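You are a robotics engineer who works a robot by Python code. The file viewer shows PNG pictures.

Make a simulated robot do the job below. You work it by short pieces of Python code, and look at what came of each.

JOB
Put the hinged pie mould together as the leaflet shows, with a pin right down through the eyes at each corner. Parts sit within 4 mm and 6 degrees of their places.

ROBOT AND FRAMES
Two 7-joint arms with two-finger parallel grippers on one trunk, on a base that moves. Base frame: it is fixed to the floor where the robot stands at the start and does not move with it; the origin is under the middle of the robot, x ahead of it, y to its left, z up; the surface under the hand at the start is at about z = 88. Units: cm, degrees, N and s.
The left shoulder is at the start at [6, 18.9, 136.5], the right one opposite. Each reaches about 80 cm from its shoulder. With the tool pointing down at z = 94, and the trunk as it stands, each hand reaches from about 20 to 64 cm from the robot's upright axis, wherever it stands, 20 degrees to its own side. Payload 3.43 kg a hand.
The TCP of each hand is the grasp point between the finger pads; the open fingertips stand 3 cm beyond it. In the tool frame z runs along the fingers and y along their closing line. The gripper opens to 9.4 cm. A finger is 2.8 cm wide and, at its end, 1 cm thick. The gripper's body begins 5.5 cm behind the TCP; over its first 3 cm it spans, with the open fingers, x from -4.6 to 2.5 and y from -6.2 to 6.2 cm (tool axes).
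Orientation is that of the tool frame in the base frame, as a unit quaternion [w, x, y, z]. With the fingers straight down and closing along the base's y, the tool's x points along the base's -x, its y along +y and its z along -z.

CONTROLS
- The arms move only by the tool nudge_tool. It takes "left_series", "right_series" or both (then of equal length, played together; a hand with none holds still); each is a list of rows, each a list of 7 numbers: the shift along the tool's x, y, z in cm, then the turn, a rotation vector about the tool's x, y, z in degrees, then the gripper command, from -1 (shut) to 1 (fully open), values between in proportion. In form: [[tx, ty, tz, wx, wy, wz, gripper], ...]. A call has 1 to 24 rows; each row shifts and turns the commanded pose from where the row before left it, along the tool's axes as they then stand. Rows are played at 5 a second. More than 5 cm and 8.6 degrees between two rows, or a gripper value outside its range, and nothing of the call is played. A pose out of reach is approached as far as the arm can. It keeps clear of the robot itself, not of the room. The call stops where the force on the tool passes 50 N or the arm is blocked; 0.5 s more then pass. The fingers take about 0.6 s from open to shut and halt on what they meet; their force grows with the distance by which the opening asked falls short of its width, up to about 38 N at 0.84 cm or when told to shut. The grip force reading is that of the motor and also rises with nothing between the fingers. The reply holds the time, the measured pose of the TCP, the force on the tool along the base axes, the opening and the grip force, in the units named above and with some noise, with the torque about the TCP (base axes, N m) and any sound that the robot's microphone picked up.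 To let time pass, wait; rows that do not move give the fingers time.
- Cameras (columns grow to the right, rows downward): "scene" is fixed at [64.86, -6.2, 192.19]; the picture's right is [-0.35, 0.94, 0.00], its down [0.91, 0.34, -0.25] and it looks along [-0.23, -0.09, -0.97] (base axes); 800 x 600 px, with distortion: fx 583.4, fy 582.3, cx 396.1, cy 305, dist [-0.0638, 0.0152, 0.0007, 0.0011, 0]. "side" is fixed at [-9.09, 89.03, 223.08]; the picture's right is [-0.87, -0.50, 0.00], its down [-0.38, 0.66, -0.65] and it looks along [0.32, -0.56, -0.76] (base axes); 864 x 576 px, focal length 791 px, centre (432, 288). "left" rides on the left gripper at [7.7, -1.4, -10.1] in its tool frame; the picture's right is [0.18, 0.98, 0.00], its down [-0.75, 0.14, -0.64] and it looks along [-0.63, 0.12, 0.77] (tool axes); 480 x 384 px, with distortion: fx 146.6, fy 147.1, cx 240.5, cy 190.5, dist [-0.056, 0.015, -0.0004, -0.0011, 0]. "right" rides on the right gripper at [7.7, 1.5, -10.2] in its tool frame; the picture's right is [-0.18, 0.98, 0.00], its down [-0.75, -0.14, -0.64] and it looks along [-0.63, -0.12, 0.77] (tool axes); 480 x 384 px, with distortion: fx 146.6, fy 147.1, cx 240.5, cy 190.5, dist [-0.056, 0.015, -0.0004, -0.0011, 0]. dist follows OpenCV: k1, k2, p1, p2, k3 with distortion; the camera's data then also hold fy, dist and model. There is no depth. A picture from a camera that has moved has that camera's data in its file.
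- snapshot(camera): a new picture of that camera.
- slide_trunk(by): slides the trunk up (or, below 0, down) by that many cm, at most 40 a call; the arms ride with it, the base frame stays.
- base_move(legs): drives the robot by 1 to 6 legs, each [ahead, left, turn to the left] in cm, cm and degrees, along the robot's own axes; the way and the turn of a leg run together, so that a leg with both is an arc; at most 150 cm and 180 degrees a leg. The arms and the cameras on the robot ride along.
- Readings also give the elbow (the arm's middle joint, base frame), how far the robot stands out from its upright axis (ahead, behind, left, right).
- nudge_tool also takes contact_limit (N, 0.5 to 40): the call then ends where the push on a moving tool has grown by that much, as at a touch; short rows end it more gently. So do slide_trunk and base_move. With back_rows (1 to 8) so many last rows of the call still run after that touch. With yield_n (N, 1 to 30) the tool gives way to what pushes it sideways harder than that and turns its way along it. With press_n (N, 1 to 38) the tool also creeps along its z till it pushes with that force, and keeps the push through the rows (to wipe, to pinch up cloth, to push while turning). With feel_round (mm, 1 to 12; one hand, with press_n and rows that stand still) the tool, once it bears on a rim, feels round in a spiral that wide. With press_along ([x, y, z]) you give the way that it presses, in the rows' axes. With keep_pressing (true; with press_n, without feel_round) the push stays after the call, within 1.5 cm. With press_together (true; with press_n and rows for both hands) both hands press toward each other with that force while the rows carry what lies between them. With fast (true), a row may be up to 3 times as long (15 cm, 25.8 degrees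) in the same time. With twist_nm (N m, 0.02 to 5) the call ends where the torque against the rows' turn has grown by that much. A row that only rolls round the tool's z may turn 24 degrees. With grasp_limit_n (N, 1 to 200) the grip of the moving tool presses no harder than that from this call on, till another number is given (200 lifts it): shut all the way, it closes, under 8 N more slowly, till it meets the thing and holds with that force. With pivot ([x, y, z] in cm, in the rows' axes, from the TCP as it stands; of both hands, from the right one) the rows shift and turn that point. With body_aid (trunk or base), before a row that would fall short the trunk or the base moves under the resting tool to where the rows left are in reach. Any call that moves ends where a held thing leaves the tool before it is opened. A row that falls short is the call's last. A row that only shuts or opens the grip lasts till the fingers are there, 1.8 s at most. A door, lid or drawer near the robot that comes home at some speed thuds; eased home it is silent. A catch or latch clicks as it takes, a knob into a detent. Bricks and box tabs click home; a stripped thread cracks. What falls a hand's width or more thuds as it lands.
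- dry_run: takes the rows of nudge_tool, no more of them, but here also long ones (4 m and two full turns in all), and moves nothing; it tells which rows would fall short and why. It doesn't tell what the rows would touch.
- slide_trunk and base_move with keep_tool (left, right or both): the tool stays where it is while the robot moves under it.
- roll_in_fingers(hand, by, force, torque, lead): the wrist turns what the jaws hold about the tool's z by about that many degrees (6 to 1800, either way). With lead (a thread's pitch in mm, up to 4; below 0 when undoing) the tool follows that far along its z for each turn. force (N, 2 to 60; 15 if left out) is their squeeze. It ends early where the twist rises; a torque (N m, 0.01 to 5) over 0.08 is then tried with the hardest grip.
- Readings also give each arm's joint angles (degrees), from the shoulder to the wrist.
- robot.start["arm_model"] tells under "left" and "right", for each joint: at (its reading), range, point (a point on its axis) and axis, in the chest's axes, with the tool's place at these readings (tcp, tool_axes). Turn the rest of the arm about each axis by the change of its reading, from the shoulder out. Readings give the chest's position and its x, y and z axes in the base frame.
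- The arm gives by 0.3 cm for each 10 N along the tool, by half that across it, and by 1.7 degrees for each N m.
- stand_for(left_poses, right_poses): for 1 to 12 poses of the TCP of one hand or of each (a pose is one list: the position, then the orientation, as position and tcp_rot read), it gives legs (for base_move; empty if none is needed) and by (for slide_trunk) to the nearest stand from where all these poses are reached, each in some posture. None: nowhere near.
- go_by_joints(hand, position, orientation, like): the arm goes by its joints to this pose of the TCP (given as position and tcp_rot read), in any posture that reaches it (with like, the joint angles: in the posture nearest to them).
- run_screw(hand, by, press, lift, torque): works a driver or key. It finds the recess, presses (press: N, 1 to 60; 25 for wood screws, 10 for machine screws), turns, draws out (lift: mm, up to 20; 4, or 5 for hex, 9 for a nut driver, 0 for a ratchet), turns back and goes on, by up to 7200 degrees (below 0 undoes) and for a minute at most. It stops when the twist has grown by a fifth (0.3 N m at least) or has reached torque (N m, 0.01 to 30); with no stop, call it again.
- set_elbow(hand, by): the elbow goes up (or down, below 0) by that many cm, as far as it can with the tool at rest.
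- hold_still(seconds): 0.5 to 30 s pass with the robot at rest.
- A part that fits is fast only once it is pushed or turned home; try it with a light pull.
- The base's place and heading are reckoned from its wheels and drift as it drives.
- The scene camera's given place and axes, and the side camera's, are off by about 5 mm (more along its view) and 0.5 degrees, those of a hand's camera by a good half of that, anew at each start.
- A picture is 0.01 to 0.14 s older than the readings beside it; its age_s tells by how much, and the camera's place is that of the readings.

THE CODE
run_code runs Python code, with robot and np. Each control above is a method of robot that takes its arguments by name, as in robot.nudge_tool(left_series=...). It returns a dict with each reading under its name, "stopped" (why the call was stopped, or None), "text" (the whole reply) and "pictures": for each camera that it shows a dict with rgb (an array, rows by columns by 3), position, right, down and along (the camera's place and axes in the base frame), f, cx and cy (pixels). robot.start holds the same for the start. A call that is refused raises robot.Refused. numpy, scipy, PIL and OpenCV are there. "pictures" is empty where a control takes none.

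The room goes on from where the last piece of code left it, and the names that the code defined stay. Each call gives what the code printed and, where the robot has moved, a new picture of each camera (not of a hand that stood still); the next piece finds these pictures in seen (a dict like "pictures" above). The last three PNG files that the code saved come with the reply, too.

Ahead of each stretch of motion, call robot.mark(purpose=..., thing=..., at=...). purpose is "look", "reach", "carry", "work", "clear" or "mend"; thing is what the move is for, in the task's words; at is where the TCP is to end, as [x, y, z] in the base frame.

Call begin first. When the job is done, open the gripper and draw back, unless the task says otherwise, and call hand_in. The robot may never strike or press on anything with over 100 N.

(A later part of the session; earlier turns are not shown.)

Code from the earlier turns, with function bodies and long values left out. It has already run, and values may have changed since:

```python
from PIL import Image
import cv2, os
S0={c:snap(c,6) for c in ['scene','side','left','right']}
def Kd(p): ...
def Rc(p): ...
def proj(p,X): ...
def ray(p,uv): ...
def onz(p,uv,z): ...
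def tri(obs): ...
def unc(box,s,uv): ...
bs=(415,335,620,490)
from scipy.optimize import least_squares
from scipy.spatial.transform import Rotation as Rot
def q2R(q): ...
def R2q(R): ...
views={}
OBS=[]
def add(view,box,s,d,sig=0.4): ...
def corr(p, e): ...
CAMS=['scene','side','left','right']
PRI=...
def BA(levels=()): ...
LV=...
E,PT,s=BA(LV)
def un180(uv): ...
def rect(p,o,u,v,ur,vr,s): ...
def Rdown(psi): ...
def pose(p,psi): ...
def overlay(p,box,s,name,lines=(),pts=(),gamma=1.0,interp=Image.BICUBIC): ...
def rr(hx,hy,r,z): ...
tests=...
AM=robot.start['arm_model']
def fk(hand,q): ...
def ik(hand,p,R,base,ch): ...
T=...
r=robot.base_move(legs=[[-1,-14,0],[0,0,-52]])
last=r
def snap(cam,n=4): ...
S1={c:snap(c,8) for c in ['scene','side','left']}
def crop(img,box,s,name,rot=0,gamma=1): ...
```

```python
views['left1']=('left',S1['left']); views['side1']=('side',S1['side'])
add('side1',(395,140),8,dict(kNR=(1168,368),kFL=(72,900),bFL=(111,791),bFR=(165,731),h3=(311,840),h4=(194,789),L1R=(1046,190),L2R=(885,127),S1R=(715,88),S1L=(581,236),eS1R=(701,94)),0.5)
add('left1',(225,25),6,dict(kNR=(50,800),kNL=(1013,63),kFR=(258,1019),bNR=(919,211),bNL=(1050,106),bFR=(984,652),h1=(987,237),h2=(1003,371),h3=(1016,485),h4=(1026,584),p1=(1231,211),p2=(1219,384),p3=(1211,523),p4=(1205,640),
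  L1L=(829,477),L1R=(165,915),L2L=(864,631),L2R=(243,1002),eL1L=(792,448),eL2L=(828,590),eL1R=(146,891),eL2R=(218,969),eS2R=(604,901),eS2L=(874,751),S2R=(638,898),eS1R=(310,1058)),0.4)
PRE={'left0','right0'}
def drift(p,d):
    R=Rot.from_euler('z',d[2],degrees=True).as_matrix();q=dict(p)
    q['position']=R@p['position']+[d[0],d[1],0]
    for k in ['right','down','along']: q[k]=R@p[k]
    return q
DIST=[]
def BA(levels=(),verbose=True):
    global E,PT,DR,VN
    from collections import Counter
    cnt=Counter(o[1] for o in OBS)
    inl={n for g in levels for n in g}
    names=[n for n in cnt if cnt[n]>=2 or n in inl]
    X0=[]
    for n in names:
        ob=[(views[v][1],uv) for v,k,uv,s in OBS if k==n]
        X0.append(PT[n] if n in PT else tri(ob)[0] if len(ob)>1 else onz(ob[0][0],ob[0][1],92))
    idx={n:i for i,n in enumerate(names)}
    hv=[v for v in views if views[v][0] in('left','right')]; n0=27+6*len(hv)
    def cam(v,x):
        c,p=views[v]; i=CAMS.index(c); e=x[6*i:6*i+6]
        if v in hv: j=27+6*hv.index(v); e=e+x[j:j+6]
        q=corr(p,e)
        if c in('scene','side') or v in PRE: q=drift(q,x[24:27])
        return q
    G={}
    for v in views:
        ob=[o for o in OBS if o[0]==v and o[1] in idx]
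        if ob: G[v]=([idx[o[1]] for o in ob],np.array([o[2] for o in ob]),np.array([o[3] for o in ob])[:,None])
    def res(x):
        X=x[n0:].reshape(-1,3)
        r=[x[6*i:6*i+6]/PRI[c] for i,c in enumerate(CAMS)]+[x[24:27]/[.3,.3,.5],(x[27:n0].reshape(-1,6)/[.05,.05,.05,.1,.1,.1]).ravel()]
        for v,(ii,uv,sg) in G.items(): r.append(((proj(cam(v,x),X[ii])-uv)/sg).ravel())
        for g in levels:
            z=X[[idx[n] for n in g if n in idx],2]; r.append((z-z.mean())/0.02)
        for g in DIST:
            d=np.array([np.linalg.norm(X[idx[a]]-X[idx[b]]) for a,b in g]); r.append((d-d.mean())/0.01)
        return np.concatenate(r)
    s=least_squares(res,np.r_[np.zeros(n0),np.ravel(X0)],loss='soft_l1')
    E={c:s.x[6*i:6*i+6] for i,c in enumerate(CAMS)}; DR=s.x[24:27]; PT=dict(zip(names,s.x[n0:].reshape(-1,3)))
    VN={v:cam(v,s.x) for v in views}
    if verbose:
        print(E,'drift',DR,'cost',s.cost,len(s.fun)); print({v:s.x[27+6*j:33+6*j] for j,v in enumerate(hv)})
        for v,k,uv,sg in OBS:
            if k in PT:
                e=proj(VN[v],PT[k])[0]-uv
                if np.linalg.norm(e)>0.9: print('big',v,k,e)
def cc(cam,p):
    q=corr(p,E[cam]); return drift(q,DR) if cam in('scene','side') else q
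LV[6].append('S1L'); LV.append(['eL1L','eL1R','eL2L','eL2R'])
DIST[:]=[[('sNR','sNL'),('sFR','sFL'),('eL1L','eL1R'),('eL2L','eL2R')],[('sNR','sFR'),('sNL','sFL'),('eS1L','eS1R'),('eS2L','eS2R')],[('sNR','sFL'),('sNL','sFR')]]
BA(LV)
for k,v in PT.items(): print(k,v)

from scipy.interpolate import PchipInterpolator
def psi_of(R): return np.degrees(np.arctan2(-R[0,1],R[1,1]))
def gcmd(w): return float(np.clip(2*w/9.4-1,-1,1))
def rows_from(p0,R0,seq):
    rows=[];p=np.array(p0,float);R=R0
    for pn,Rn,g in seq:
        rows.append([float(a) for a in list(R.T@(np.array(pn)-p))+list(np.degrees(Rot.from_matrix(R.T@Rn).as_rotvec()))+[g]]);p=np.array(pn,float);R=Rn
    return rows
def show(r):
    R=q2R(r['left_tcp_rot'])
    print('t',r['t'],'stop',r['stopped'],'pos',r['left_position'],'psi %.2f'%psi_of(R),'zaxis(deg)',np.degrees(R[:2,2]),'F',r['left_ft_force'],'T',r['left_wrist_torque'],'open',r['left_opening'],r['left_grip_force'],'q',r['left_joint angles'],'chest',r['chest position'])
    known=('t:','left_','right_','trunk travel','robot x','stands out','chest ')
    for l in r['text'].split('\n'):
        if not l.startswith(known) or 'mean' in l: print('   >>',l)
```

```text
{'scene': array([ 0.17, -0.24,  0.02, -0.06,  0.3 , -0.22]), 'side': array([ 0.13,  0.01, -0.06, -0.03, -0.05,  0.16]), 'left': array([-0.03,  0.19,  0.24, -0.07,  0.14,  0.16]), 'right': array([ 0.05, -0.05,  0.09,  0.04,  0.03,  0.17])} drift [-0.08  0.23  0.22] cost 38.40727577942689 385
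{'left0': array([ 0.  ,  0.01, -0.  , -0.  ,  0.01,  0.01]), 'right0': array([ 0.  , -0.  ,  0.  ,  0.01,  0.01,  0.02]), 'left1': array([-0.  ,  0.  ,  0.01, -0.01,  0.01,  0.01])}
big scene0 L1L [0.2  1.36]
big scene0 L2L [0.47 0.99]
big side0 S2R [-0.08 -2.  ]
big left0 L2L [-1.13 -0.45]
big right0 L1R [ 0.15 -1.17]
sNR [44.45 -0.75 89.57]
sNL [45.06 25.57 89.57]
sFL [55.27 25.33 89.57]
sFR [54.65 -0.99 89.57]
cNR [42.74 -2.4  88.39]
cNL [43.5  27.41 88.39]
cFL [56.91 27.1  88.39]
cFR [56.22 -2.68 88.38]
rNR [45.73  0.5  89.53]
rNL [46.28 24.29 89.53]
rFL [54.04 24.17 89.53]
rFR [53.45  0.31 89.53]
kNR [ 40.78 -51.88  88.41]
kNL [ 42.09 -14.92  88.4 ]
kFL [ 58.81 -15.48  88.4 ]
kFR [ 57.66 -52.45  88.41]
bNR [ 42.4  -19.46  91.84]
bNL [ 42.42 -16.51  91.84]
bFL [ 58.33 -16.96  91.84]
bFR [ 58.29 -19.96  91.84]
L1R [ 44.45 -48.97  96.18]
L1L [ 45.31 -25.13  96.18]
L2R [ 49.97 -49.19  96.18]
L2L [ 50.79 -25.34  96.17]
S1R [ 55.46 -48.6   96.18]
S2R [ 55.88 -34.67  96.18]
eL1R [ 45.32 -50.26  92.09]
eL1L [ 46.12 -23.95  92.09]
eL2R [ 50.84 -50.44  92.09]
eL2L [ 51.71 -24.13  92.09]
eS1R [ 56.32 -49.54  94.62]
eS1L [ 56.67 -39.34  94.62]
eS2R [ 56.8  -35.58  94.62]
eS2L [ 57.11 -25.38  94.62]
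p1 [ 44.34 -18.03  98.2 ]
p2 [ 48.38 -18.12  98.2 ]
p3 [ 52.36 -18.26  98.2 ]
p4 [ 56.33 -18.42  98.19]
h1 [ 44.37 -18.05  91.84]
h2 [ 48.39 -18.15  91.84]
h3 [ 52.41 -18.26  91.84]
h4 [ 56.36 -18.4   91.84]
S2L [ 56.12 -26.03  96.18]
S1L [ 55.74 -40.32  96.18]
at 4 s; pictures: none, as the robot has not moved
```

```python
GR=1.0
def plan(wps,g=None,vmax=3.6,wmax=8.0,start=None,ramp=2.5,gspan=(0,1)):
    # wps: list of (x,y,z,psi); smooth path from the present pose
    p0,R0=start if start else (np.array(last['left_position']),q2R(last['left_tcp_rot']))
    a0=psi_of(R0)
    W=np.array([list(p0)+[a0]]+[list(w) for w in wps],float)
    d=np.diff(W,axis=0); c=np.maximum(np.linalg.norm(d[:,:3],axis=1)/vmax,abs(d[:,3])/wmax)+1e-6
    f=PchipInterpolator(np.r_[0,np.cumsum(c)],W); u=np.linspace(0,c.sum(),600); D=f(u); d=np.diff(D,axis=0)
    s=np.r_[0,np.cumsum(np.maximum(np.linalg.norm(d[:,:3],axis=1)/vmax,abs(d[:,3])/wmax))]
    n=1
    while True:
        k=np.arange(n); v=np.minimum(1,np.minimum((k+1)/ramp,(n-k)/ramp))
        if v.sum()>=s[-1]: break
        n+=1
    ss=np.cumsum(v)/v.sum(); Q=f(np.interp(ss*s[-1],s,u))
    tilt=Rot.from_matrix(Rdown(a0).T@R0).as_rotvec()
    g1=GR if g is None else g
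    seq=[(q[:3],Rdown(q[3])@Rot.from_rotvec(tilt*(1-t)).as_matrix(),float(GR+(g1-GR)*np.clip((t-gspan[0])/(gspan[1]-gspan[0]),0,1))) for q,t in zip(Q,ss)]
    return rows_from(p0,R0,seq),seq
def play(rows,**kw):
    global last,GR
    k=int(np.ceil(len(rows)/24))
    for ch in np.array_split(np.arange(len(rows)),k):
        last=robot.nudge_tool(left_series=[rows[i] for i in ch],**kw); GR=rows[ch[-1]][6]
        if last['stopped']: break
    show(last); return last
def fly(wps,g=None,vmax=3.6,wmax=8.0,gspan=(0,1),start=None,**kw):
    return play(plan(wps,g,vmax,wmax,start=start,gspan=gspan)[0],**kw)
robot.mark(purpose='reach',thing='first long wall',at=[44.85,-37.07,95.5])
fly([(44,-37.5,106,-89),(44.85,-37.07,101.5,-91.9)],g=gcmd(3.6))
V=snap('left'); views['left2']=('left',V)
overlay(cc('left',V),(120,0,400,240),5,'a.png',pts=[(v,(0,255,0)) for v in PT.values()],gamma=0.7)
crop(V['rgb'],(120,0,400,240),5,'b.png',gamma=0.7)
```

```text
t 6.6 stop None pos [44.73, -37.03, 101.31] psi -91.78 zaxis(deg) [0. 0.] F [0.1, -0.6, -0.2] T [0.01, -0.02, -0.04] open 3.6 0.2 q [4.7, 52.5, 22.9, 87.7, 0.3, 16.9, -44.7] chest [-0.98, -14.53, 136.45]
   >> left joints allow a turn about the tool's z of: [120.0, -210.0]
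Traceback (most recent call last):
  File "code12", line 33, in <module>
    overlay(cc('left',V),(120,0,400,240),5,'a.png',pts=[(v,(0,255,0)) for v in PT.values()],gamma=0.7)
    ~~~~~~~^^^^^^^^^^^^^^^^^^^^^^^^^^^^^^^^^^^^^^^^^^^^^^^^^^^^^^^^^^^^^^^^^^^^^^^^^^^^^^^^^^^^^^^^^^^
  File "code7", line 14, in overlay
    u=f(X)[0]; cv2.drawMarker(im,(int(round(u[0])),int(round(u[1]))),col,cv2.MARKER_CROSS,9,1)
               ~~~~~~~~~~~~~~^^^^^^^^^^^^^^^^^^^^^^^^^^^^^^^^^^^^^^^^^^^^^^^^^^^^^^^^^^^^^^^^^
cv2.error: OpenCV(4.12.0) :-1: error: (-5:Bad argument) in function 'drawMarker'
> Overload resolution failed:
>  - Can't parse 'position'. Sequence item with index 0 has a wrong type
>  - Can't parse 'position'. Sequence item with index 0 has a wrong type
at 7 s; pictures: scene, left, side
```

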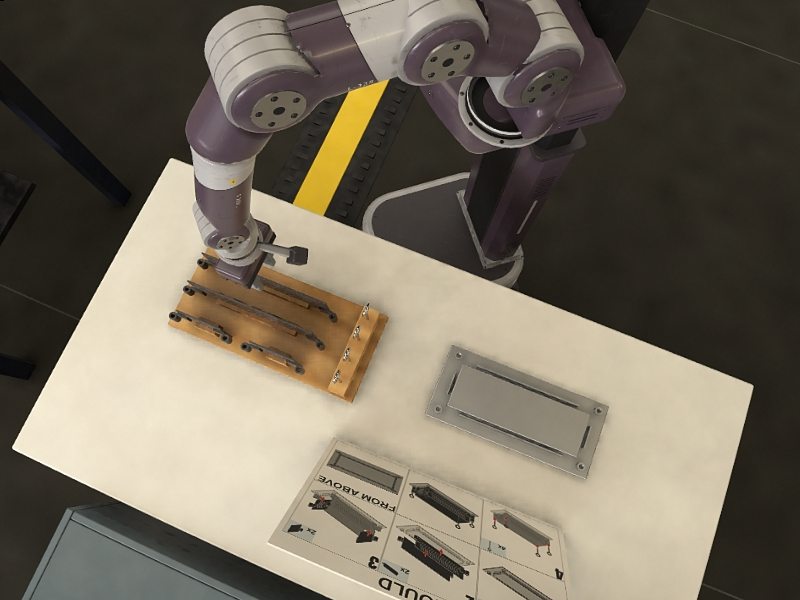

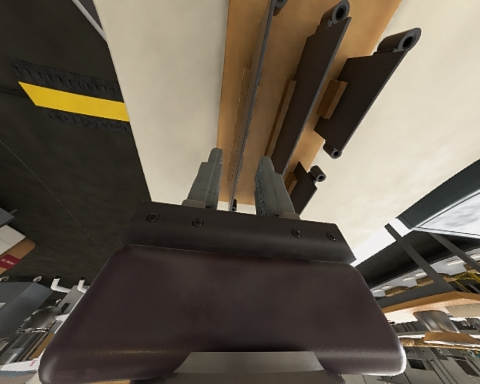

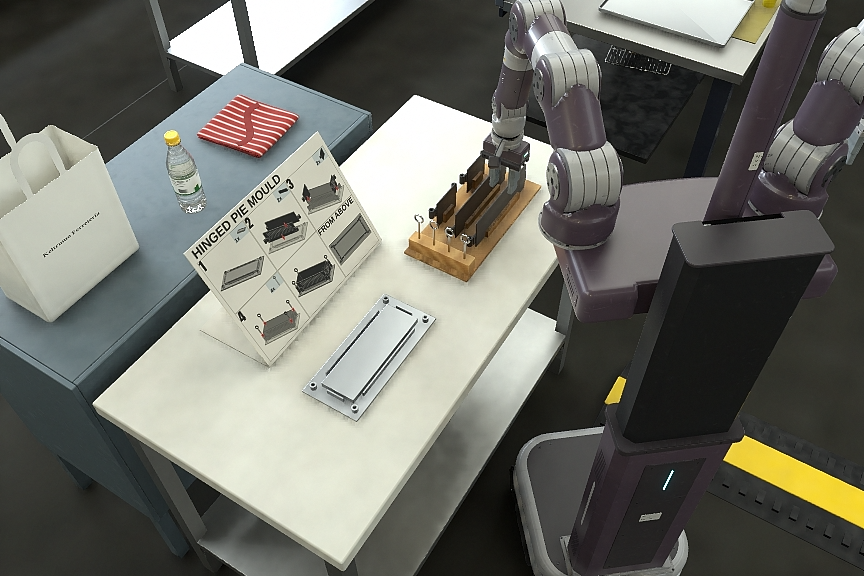

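```python
def overlay(p,box,s,name,lines=(),pts=(),gamma=1.0,interp=Image.BICUBIC):
    x0,y0,x1,y1=box
    img=p['rgb']
    if gamma!=1: img=(255*(img/255.)**gamma).astype(np.uint8)
    im=np.array(Image.fromarray(img).crop(box).resize((int((x1-x0)*s),int((y1-y0)*s)),interp))
    def f(X): return ((proj(p,X)-[x0,y0]+0.5)*s-0.5)
    def vis(D):
        D=np.atleast_2d(D)-p['position']; return (D@Rc(p)[2])/np.linalg.norm(D,axis=1)>0.38
    for L,col in lines:
        L=np.array(L,float)
        D=np.concatenate([np.linspace(L[i],L[i+1],20 if len(L)<12 else 2) for i in range(len(L)-1)])
        ok=vis(D); U=(np.clip(f(D),-1e4,1e4)*16).astype(int)
        for i in range(len(D)-1):
            if ok[i] and ok[i+1]: cv2.line(im,tuple(map(int,U[i])),tuple(map(int,U[i+1])),col,1,cv2.LINE_AA,4)
    for X,col in pts:
        if vis(np.array(X,float))[0]:
            u=f(X)[0]; cv2.drawMarker(im,(int(round(u[0])),int(round(u[1]))),col,cv2.MARKER_CROSS,9,1)
    if name: Image.fromarray(im).save(name)
    return im
overlay(cc('left',V),(200,0,430,220),6,'a.png',pts=[(v,(0,255,0)) for v in PT.values()],gamma=0.6)
crop(V['rgb'],(245,0,425,110),8,'b.png',gamma=0.6)
crop(V['rgb'],(180,110,360,220),8,'c.png',gamma=0.6)
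```

```text
at 7 s; pictures: a.png, b.png, c.png
```

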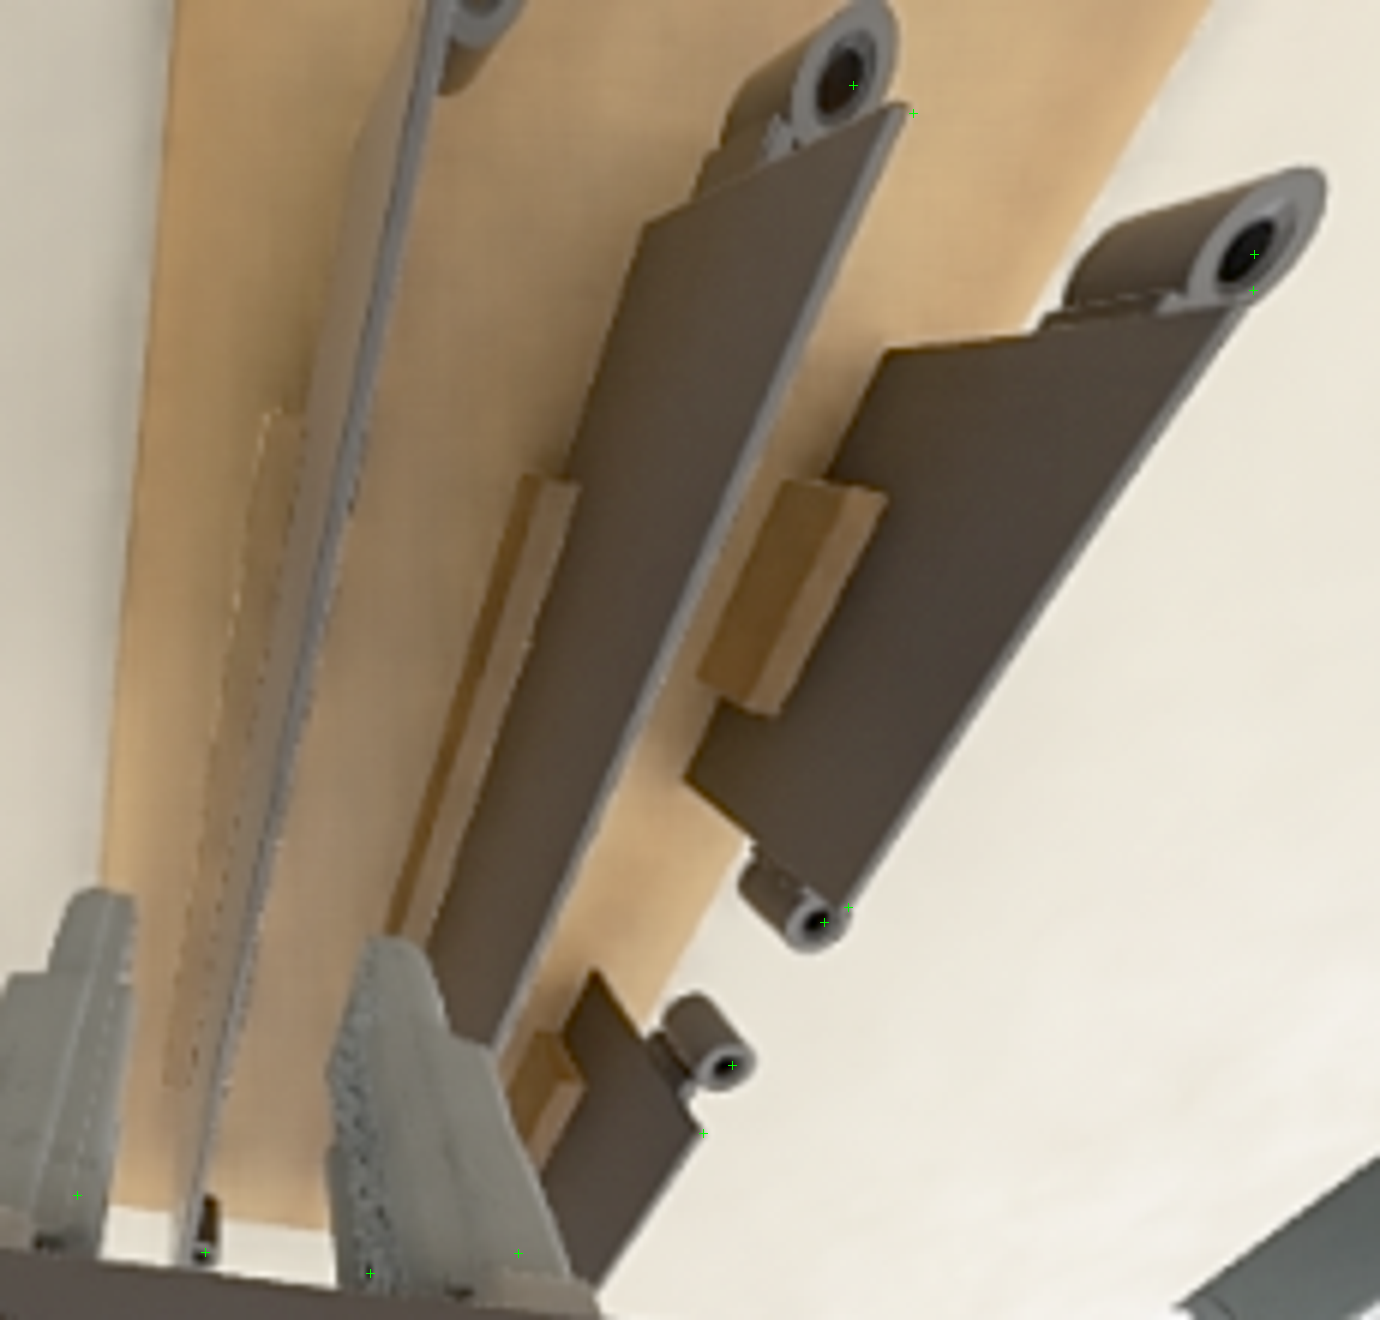

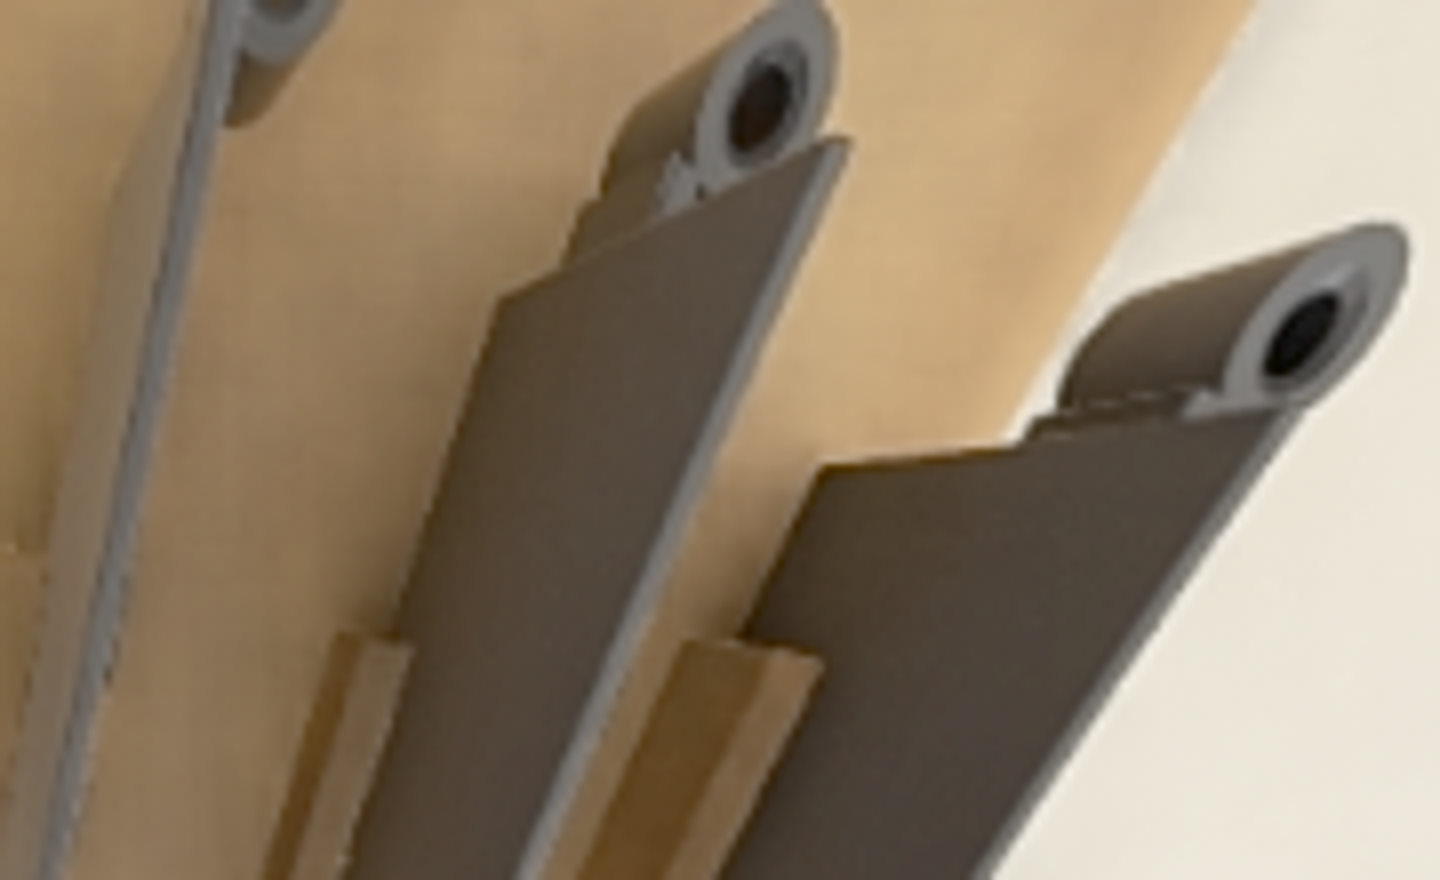

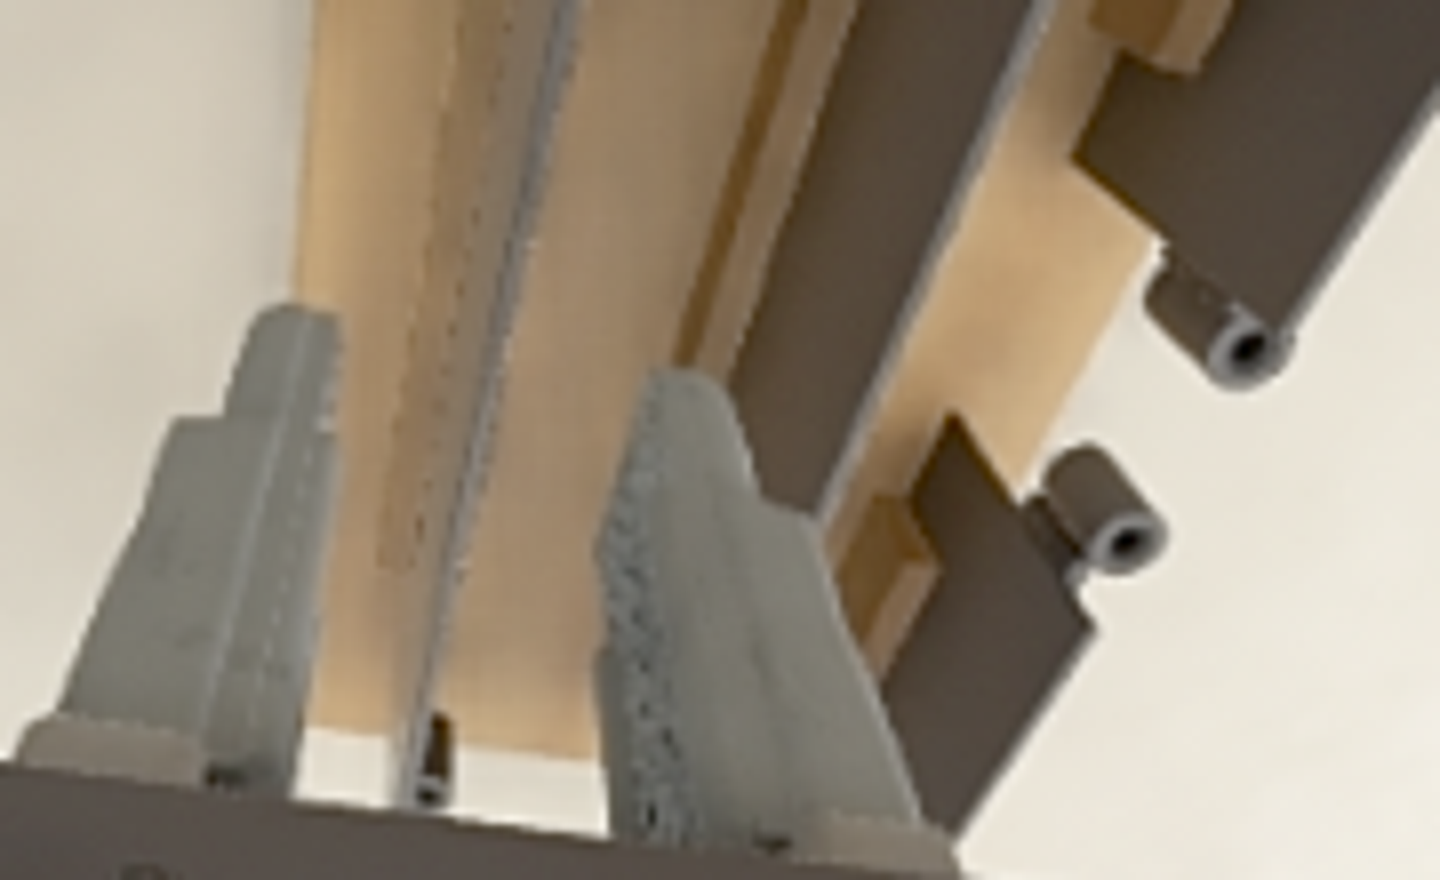

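```python
add('left2',(245,0),8,dict(eL2L=(767,103),eS2L=(1313,330),L2L=(838,138),S2L=(1293,408),L2Lb=(500,300),S2Lb=(820,466)),0.3)
add('left2',(180,110),8,dict(eS2R=(1250,350),eS1L=(1128,541),S1L=(1094,629),S2R=(1283,336),eL1R=(428,793),S2Rb=(1073,157),S1Lb=(953,412)),0.3)
add('left1',(225,25),6,dict(L2Lb=(725,562),S2Rb=(572,820)),0.5)
add('left0',(0,35),8,dict(L2Lb=(645,638),S1Lb=(150,716),S2Lb=(703,824)),0.6)
OBS[:]=[o for o in OBS if (o[0],o[1]) not in {('scene0','L1L'),('scene0','L2L'),('side0','S2R'),('side1','S1R'),('right0','L1R')}]
LV.append(['L2Lb','S2Lb','S2Rb','S1Lb'])
BA(LV)
for k,v in PT.items():
    if k[0] in 'seLSp': print(k,v)
def camintool(r,p):
    R=q2R(r['left_tcp_rot']);return R.T@(p['position']-r['left_position']),Rc(p)@R
with np.printoptions(precision=4):
  for rr_,p in [(robot.start,robot.start['pictures']['left']),(robot.start,S0['left']),(r,S1['left']),(last,V),(last,seen['left'])]+([(last,last['pictures']['left'])] if 'left' in last['pictures'] else [])+([(r,r['pictures']['left'])] if 'left' in r['pictures'] else []):
    a,b=camintool(rr_,p);print(p['position'],a,b.ravel())
c2=VN['left2']
for n,z,uvs in [('eye outer',PT['eL2L'][2],[(697,150),(836,50)]),('chamfer',PT['eL2L'][2],[(724,130),(810,75)]),('hole',PT['eL2L'][2]-.15,[(729,128),(792,90)]),('wall',96.2,[(160,300),(186,300)])]:
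    print(n,[onz(c2,unc((245,0),8,u),z) for u in uvs])
```

```text
{'scene': array([ 0.23, -0.4 ,  0.16, -0.07,  0.33, -0.21]), 'side': array([ 0.21, -0.07,  0.2 , -0.07, -0.04,  0.16]), 'left': array([ 0.07,  0.08,  0.11, -0.13,  0.11,  0.11]), 'right': array([ 0.1 , -0.04,  0.  ,  0.06,  0.11,  0.13])} drift [-0.11  0.17  0.32] cost 43.612876739084975 421
{'left0': array([-0.  ,  0.01, -0.01, -0.01, -0.  ,  0.  ]), 'right0': array([ 0.01, -0.  ,  0.  ,  0.01,  0.02,  0.02]), 'left1': array([-0.01,  0.  , -0.01,  0.01,  0.04,  0.  ]), 'left2': array([ 0.01, -0.01,  0.02, -0.01, -0.02,  0.01])}
big side0 S2L [-0.61 -0.69]
big left0 L2L [-0.96 -0.74]
big left1 S2Rb [-2.4  -3.15]
sNR [44.26 -0.69 89.73]
sNL [44.83 25.56 89.73]
sFL [55.03 25.34 89.72]
sFR [54.45 -0.91 89.73]
L1R [ 44.33 -48.78  96.3 ]
L2R [ 49.85 -49.    96.3 ]
S1R [ 55.32 -48.45  96.3 ]
S2R [ 55.77 -34.57  96.31]
eL1R [ 45.24 -50.07  92.26]
eL1L [ 45.97 -23.83  92.26]
eL2R [ 50.71 -50.23  92.26]
eL2L [ 51.54 -23.98  92.26]
eS1R [ 56.17 -49.34  94.78]
eS1L [ 56.49 -39.14  94.78]
eS2R [ 56.62 -35.41  94.78]
eS2L [ 56.97 -25.22  94.78]
p1 [ 44.18 -17.93  98.33]
p2 [ 48.22 -18.01  98.32]
p3 [ 52.19 -18.15  98.32]
p4 [ 56.14 -18.3   98.32]
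L1L [ 45.17 -24.99  96.3 ]
L2L [ 50.59 -25.18  96.29]
S2L [ 56.05 -26.04  96.3 ]
S1L [ 55.62 -40.05  96.3 ]
L2Lb [ 50.36 -25.2   88.79]
S2Lb [ 55.84 -26.02  88.8 ]
S2Rb [ 55.66 -34.49  88.8 ]
S1Lb [ 55.51 -40.05  88.8 ]
[ 36.56   8.25 123.96] [  7.8133  -1.3539 -10.2471] [ 0.1835  0.983   0.0017 -0.7533  0.1418 -0.6422 -0.6315  0.1165  0.7666]
[ 36.56   8.25 123.96] [  7.8133  -1.3539 -10.2471] [ 0.1835  0.983   0.0017 -0.7533  0.1418 -0.6422 -0.6315  0.1165  0.7666]
[ 27.99 -38.05 124.03] [  7.776   -1.4555 -10.1406] [ 0.1829  0.9831 -0.0003 -0.7535  0.1399 -0.6424 -0.6315  0.1177  0.7663]
[ 43.32 -29.2  111.61] [  7.7823  -1.6529 -10.3   ] [ 0.1846  0.9828 -0.0006 -0.7534  0.1411 -0.6423 -0.6312  0.119   0.7665]
[ 43.32 -29.2  111.61] [  7.7823  -1.6529 -10.3   ] [ 0.1846  0.9828 -0.0006 -0.7534  0.1411 -0.6423 -0.6312  0.119   0.7665]
eye outer [array([ 50.97, -24.39,  92.26]), array([ 52.05, -23.56,  92.26])]
chamfer [array([ 51.19, -24.22,  92.26]), array([ 51.89, -23.75,  92.26])]
hole [array([ 51.3 , -24.16,  92.11]), array([ 51.82, -23.82,  92.11])]
wall [array([ 44.95, -27.06,  96.2 ]), array([ 45.19, -27.02,  96.2 ])]
at 7 s; pictures: none, as the robot has not moved
```

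```python
OBS[:]=[o for o in OBS if (o[0],o[1])!=('left1','S2Rb')]
CT0=dict(S0['left']); CT0['position']=np.array([7.735,-1.445,-10.145])
CT0['right'],CT0['down'],CT0['along']=np.array([[0.1837,0.983,0],[-0.7534,0.1408,-0.6423],[-0.6314,0.118,0.7665]])
def ct(rgb=None):
    q=corr(CT0,E['left'])
    if rgb is not None: q['rgb']=rgb
    return q
def tool_of(cam):
    q=ct(); R=Rc(cam).T@Rc(q); return cam['position']-R@q['position'],R
def cam_of(p,R,rgb=None):
    q=ct(rgb); Q=Rc(q)@R.T; q['position']=np.array(p)+R@q['position']; q['right'],q['down'],q['along']=Q; return q
def onplane(p,uv,ax,val):
    v=ray(p,uv); return p['position']+v*(val-p['position'][ax])/v[ax]
for u in [(338,320),(652,372),(597,545)]: print(onplane(ct(),unc((180,110),8,u),2,3))
for u in [(192,540),(1068,688)]: print(onplane(ct(),unc((170,85),9,u),2,3))
p,R=tool_of(VN['left2']); print(p,psi_of(R),np.degrees(R[:2,2]))
def fkpose(r):
    a,b,_=fk('left',r['left_joint angles']); A=np.array(r['chest axes']).T; return A@a+r['chest position'],A@b
for rr_ in (robot.start,r,last): print(fkpose(rr_)[0],rr_['left_position'])
```

```text
[ 1.44 -1.97  3.  ]
[1.47 1.88 3.  ]
[-1.16  1.84  3.  ]
[ 1.42 -4.86  3.  ]
[1.46 4.73 3.  ]
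[ 44.55 -36.98 101.45] -91.74760463578205 [ 0.03 -0.01]
[ 44.13   9.84 113.82] [44.35, 9.64, 113.7]
[ 33.94 -43.1  113.87] [33.91, -43.26, 113.87]
[ 44.73 -36.8  101.41] [44.73, -37.03, 101.31]
at 7 s; pictures: none, as the robot has not moved
```

```python
CMD=[np.array([44.52,-36.98,101.45]),Rdown(-91.8)]
def go(wps,g=None,vmax=3.6,wmax=8.0,gspan=(0,1),tail=(),head=(),**kw):
    rows,seq=plan(wps,g,vmax,wmax,start=tuple(CMD),gspan=gspan)
    r=play(list(head)+rows+list(tail),**kw)
    CMD[0],CMD[1]=np.array(seq[-1][0]),seq[-1][1]
    print('read-cmd',np.array(r['left_position'])-CMD[0]); return r
def still(g,n=1): return [[0,0,0,0,0,0,g]]*n
go([(44.72,-36.92,95.5,-91.8)],g=gcmd(2.4),vmax=2.2,tail=still(-1))
V=snap('left'); G1=V
p,R=tool_of(cc('left',V)); print(p,psi_of(R),np.degrees(R[:2,2]))
def wall_lines(L,top,H=7.6,cx=0,t=0.125,col=(0,255,0)):
    return [([(cx-L/2,y,top),(cx+L/2,y,top)],col) for y in(-t,t)]+[([(cx-L/2,-t,top),(cx-L/2,-t,top+H),(cx+L/2,-t,top+H),(cx+L/2,-t,top)],col)]
overlay(ct(V['rgb']),(200,0,430,220),6,'a.png',wall_lines(23.8,-0.8),gamma=0.6)
```

```text
t 9.1 stop None pos [44.87, -36.84, 95.47] psi -91.78 zaxis(deg) [-0.33 -0.16] F [-2.4, -0.8, 0.5] T [-0.02, 0.13, 0.01] open 0.72 37.7 q [5.3, 62.6, 23.4, 79.9, 1.4, 14.2, -46.3] chest [-1.0, -14.56, 136.44]
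   >> left joints allow a turn about the tool's z of: [120.0, -210.0]
read-cmd [ 0.15  0.08 -0.03]
[ 44.89 -36.63  95.43] -91.69669267292143 [-0.32  0.04]
at 9 s; pictures: scene, left, side, a.png
```

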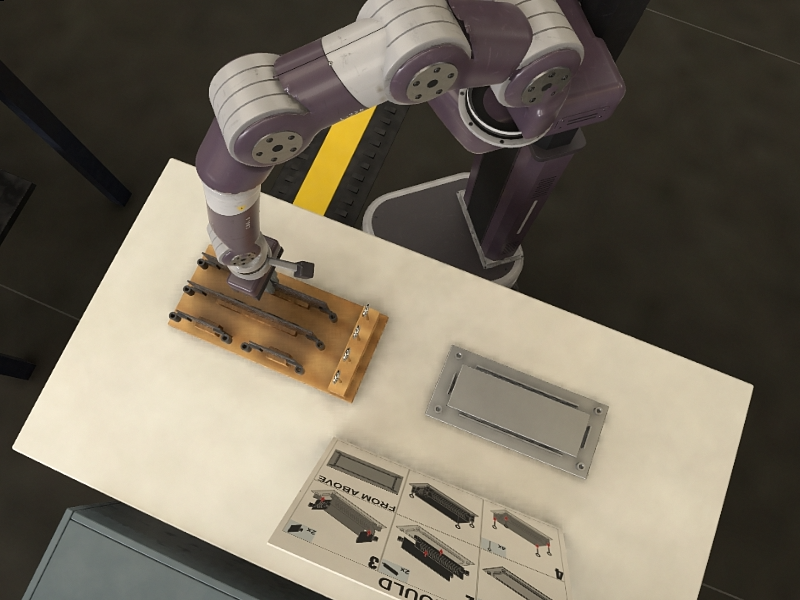

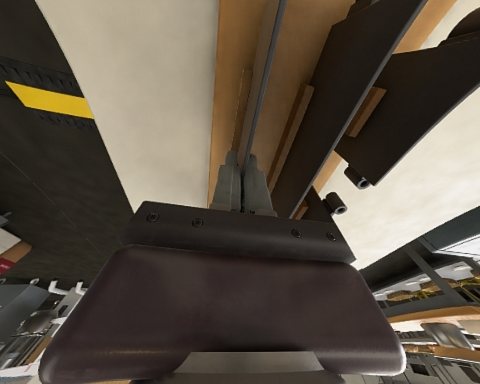

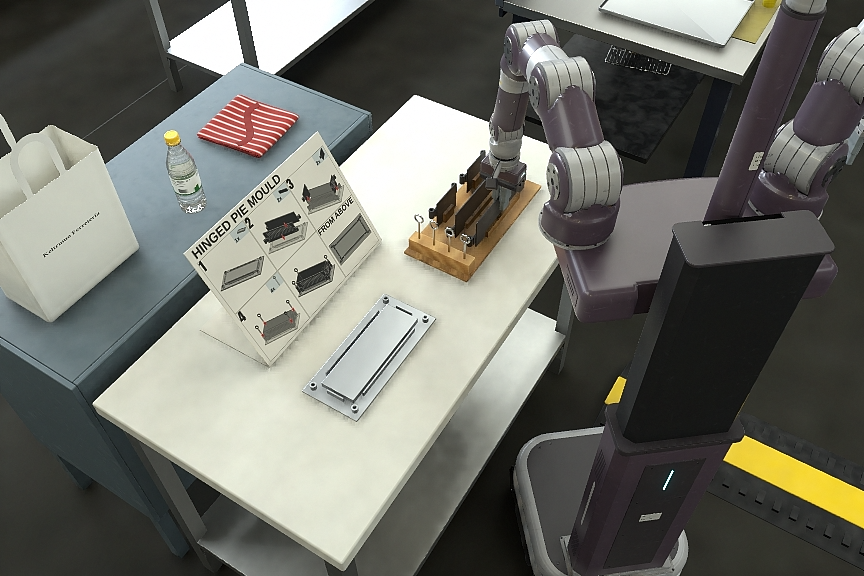

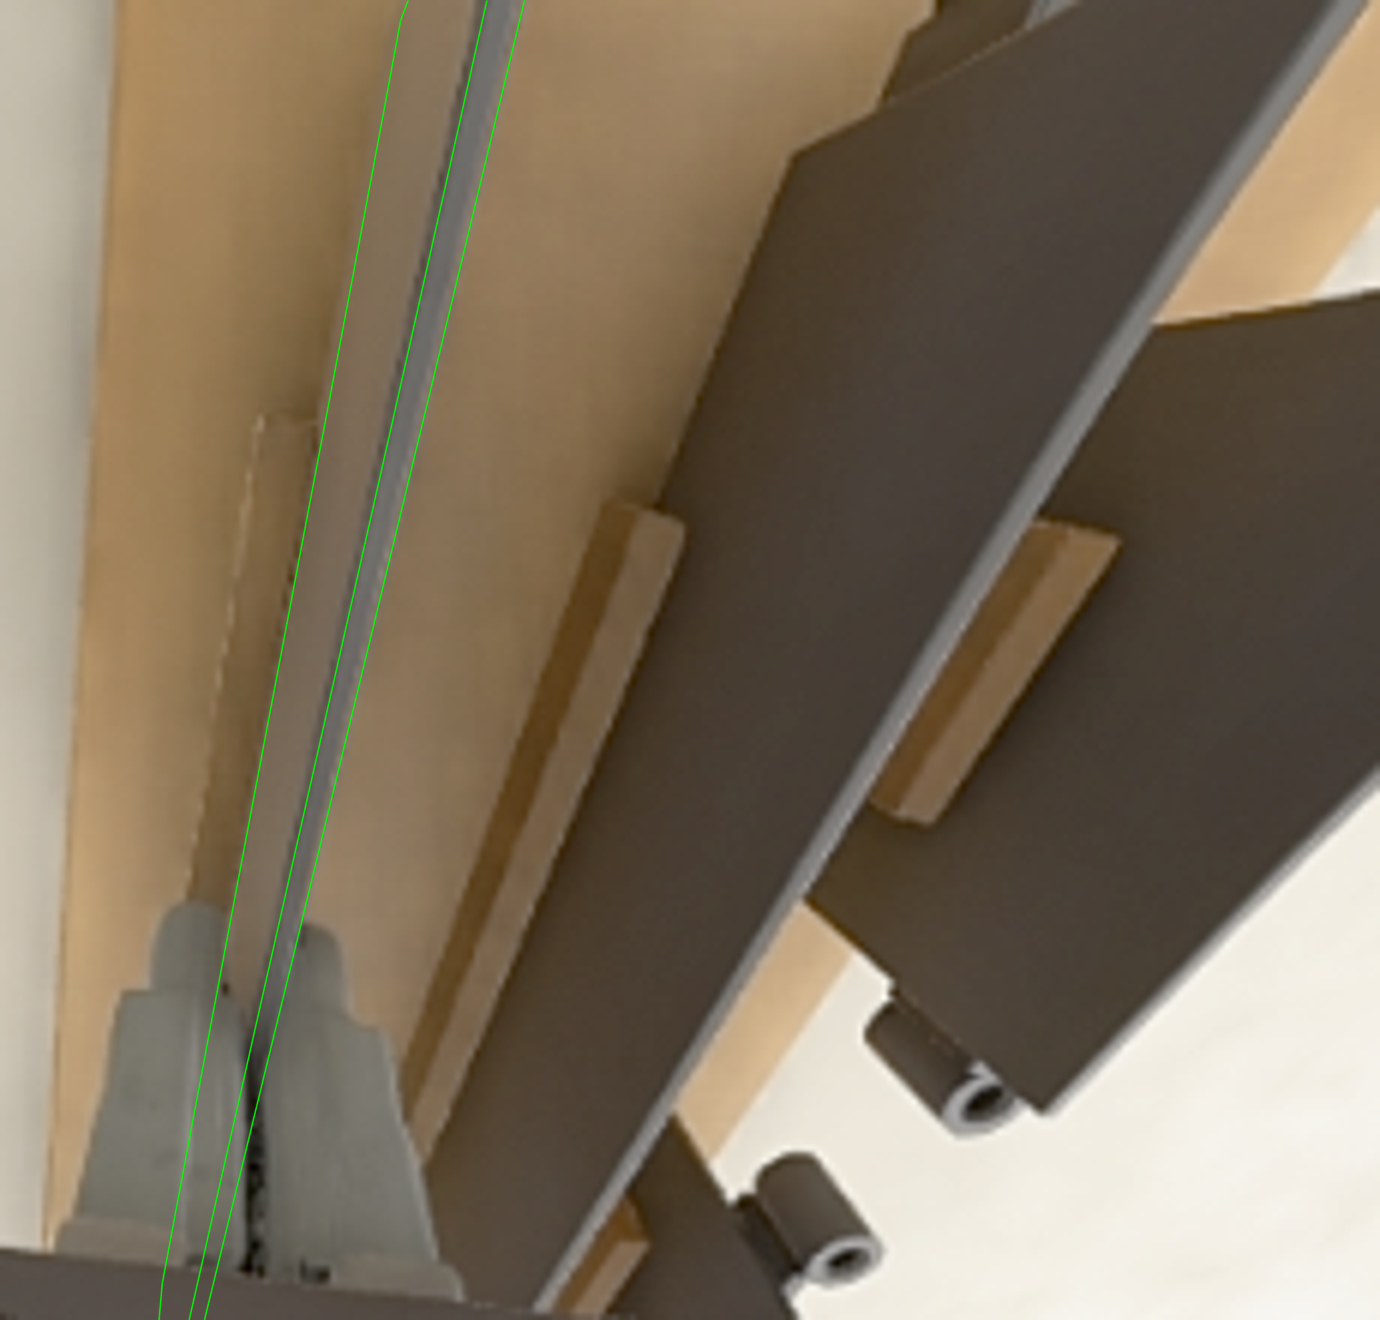

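```python
views['left3']=('left',G1)
add('left3',(200,0),6,dict(eS2R=(979,1098),eS1L=(843,1257),L2Lb=(791,153),S2R=(1047,1113),S2Rb=(804,902),S1Lb=(675,1115),ra=(260,415),rb=(685,522),rc=(641,503),rd=(1121,541),re=(930,826)),0.35)
add('left2',(200,0),6,dict(ra=(265,411),rb=(580,487),rc=(543,478),rd=(888,494),re=(775,715)),0.35)
robot.mark(purpose='carry',thing='first long wall to the far groove of the base',at=[53.8,12.25,95.5])
go([(44.72,-36.92,100,-91.8),(45,-36,107.5,-91.8),(47,-28,109.5,-91.7),(52.5,-2,109,-91.4),(53.8,11,104,-91.3),(53.8,12.25,98.2,-91.3)],vmax=3.8)
V=snap('left'); views['left4']=('left',V); SC=snap('scene'); SD=snap('side')
p,R=tool_of(cc('left',V)); print(p,psi_of(R),np.degrees(R[:2,2]))
overlay(cc('left',V),(110,0,350,220),6,'a.png',pts=[(v,(0,255,0)) for v in PT.values()],gamma=0.8)
overlay(cc('scene',SC),bs,6.5,'b.png',gamma=0.8)
overlay(cc('side',SD),(290,255,450,430),7,'c.png',gamma=0.8)
```

```text
t 14.0 stop None pos [54.33, 12.28, 98.02] psi -91.38 zaxis(deg) [0.08 0.24] F [-1.0, -0.5, -2.0] T [0.04, -0.03, -0.05] open 0.72 38.3 q [80.1, 58.9, 24.0, 78.8, -0.2, 18.2, -119.3] chest [-0.97, -14.25, 136.46]
   >> left joints allow a turn about the tool's z of: [50.0, -290.0]
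read-cmd [ 0.53  0.03 -0.18]
[54.18 12.46 98.07] -91.41732911170708 [0.18 0.27]
at 14 s; pictures: scene, left, side, a.png, b.png, c.png
```

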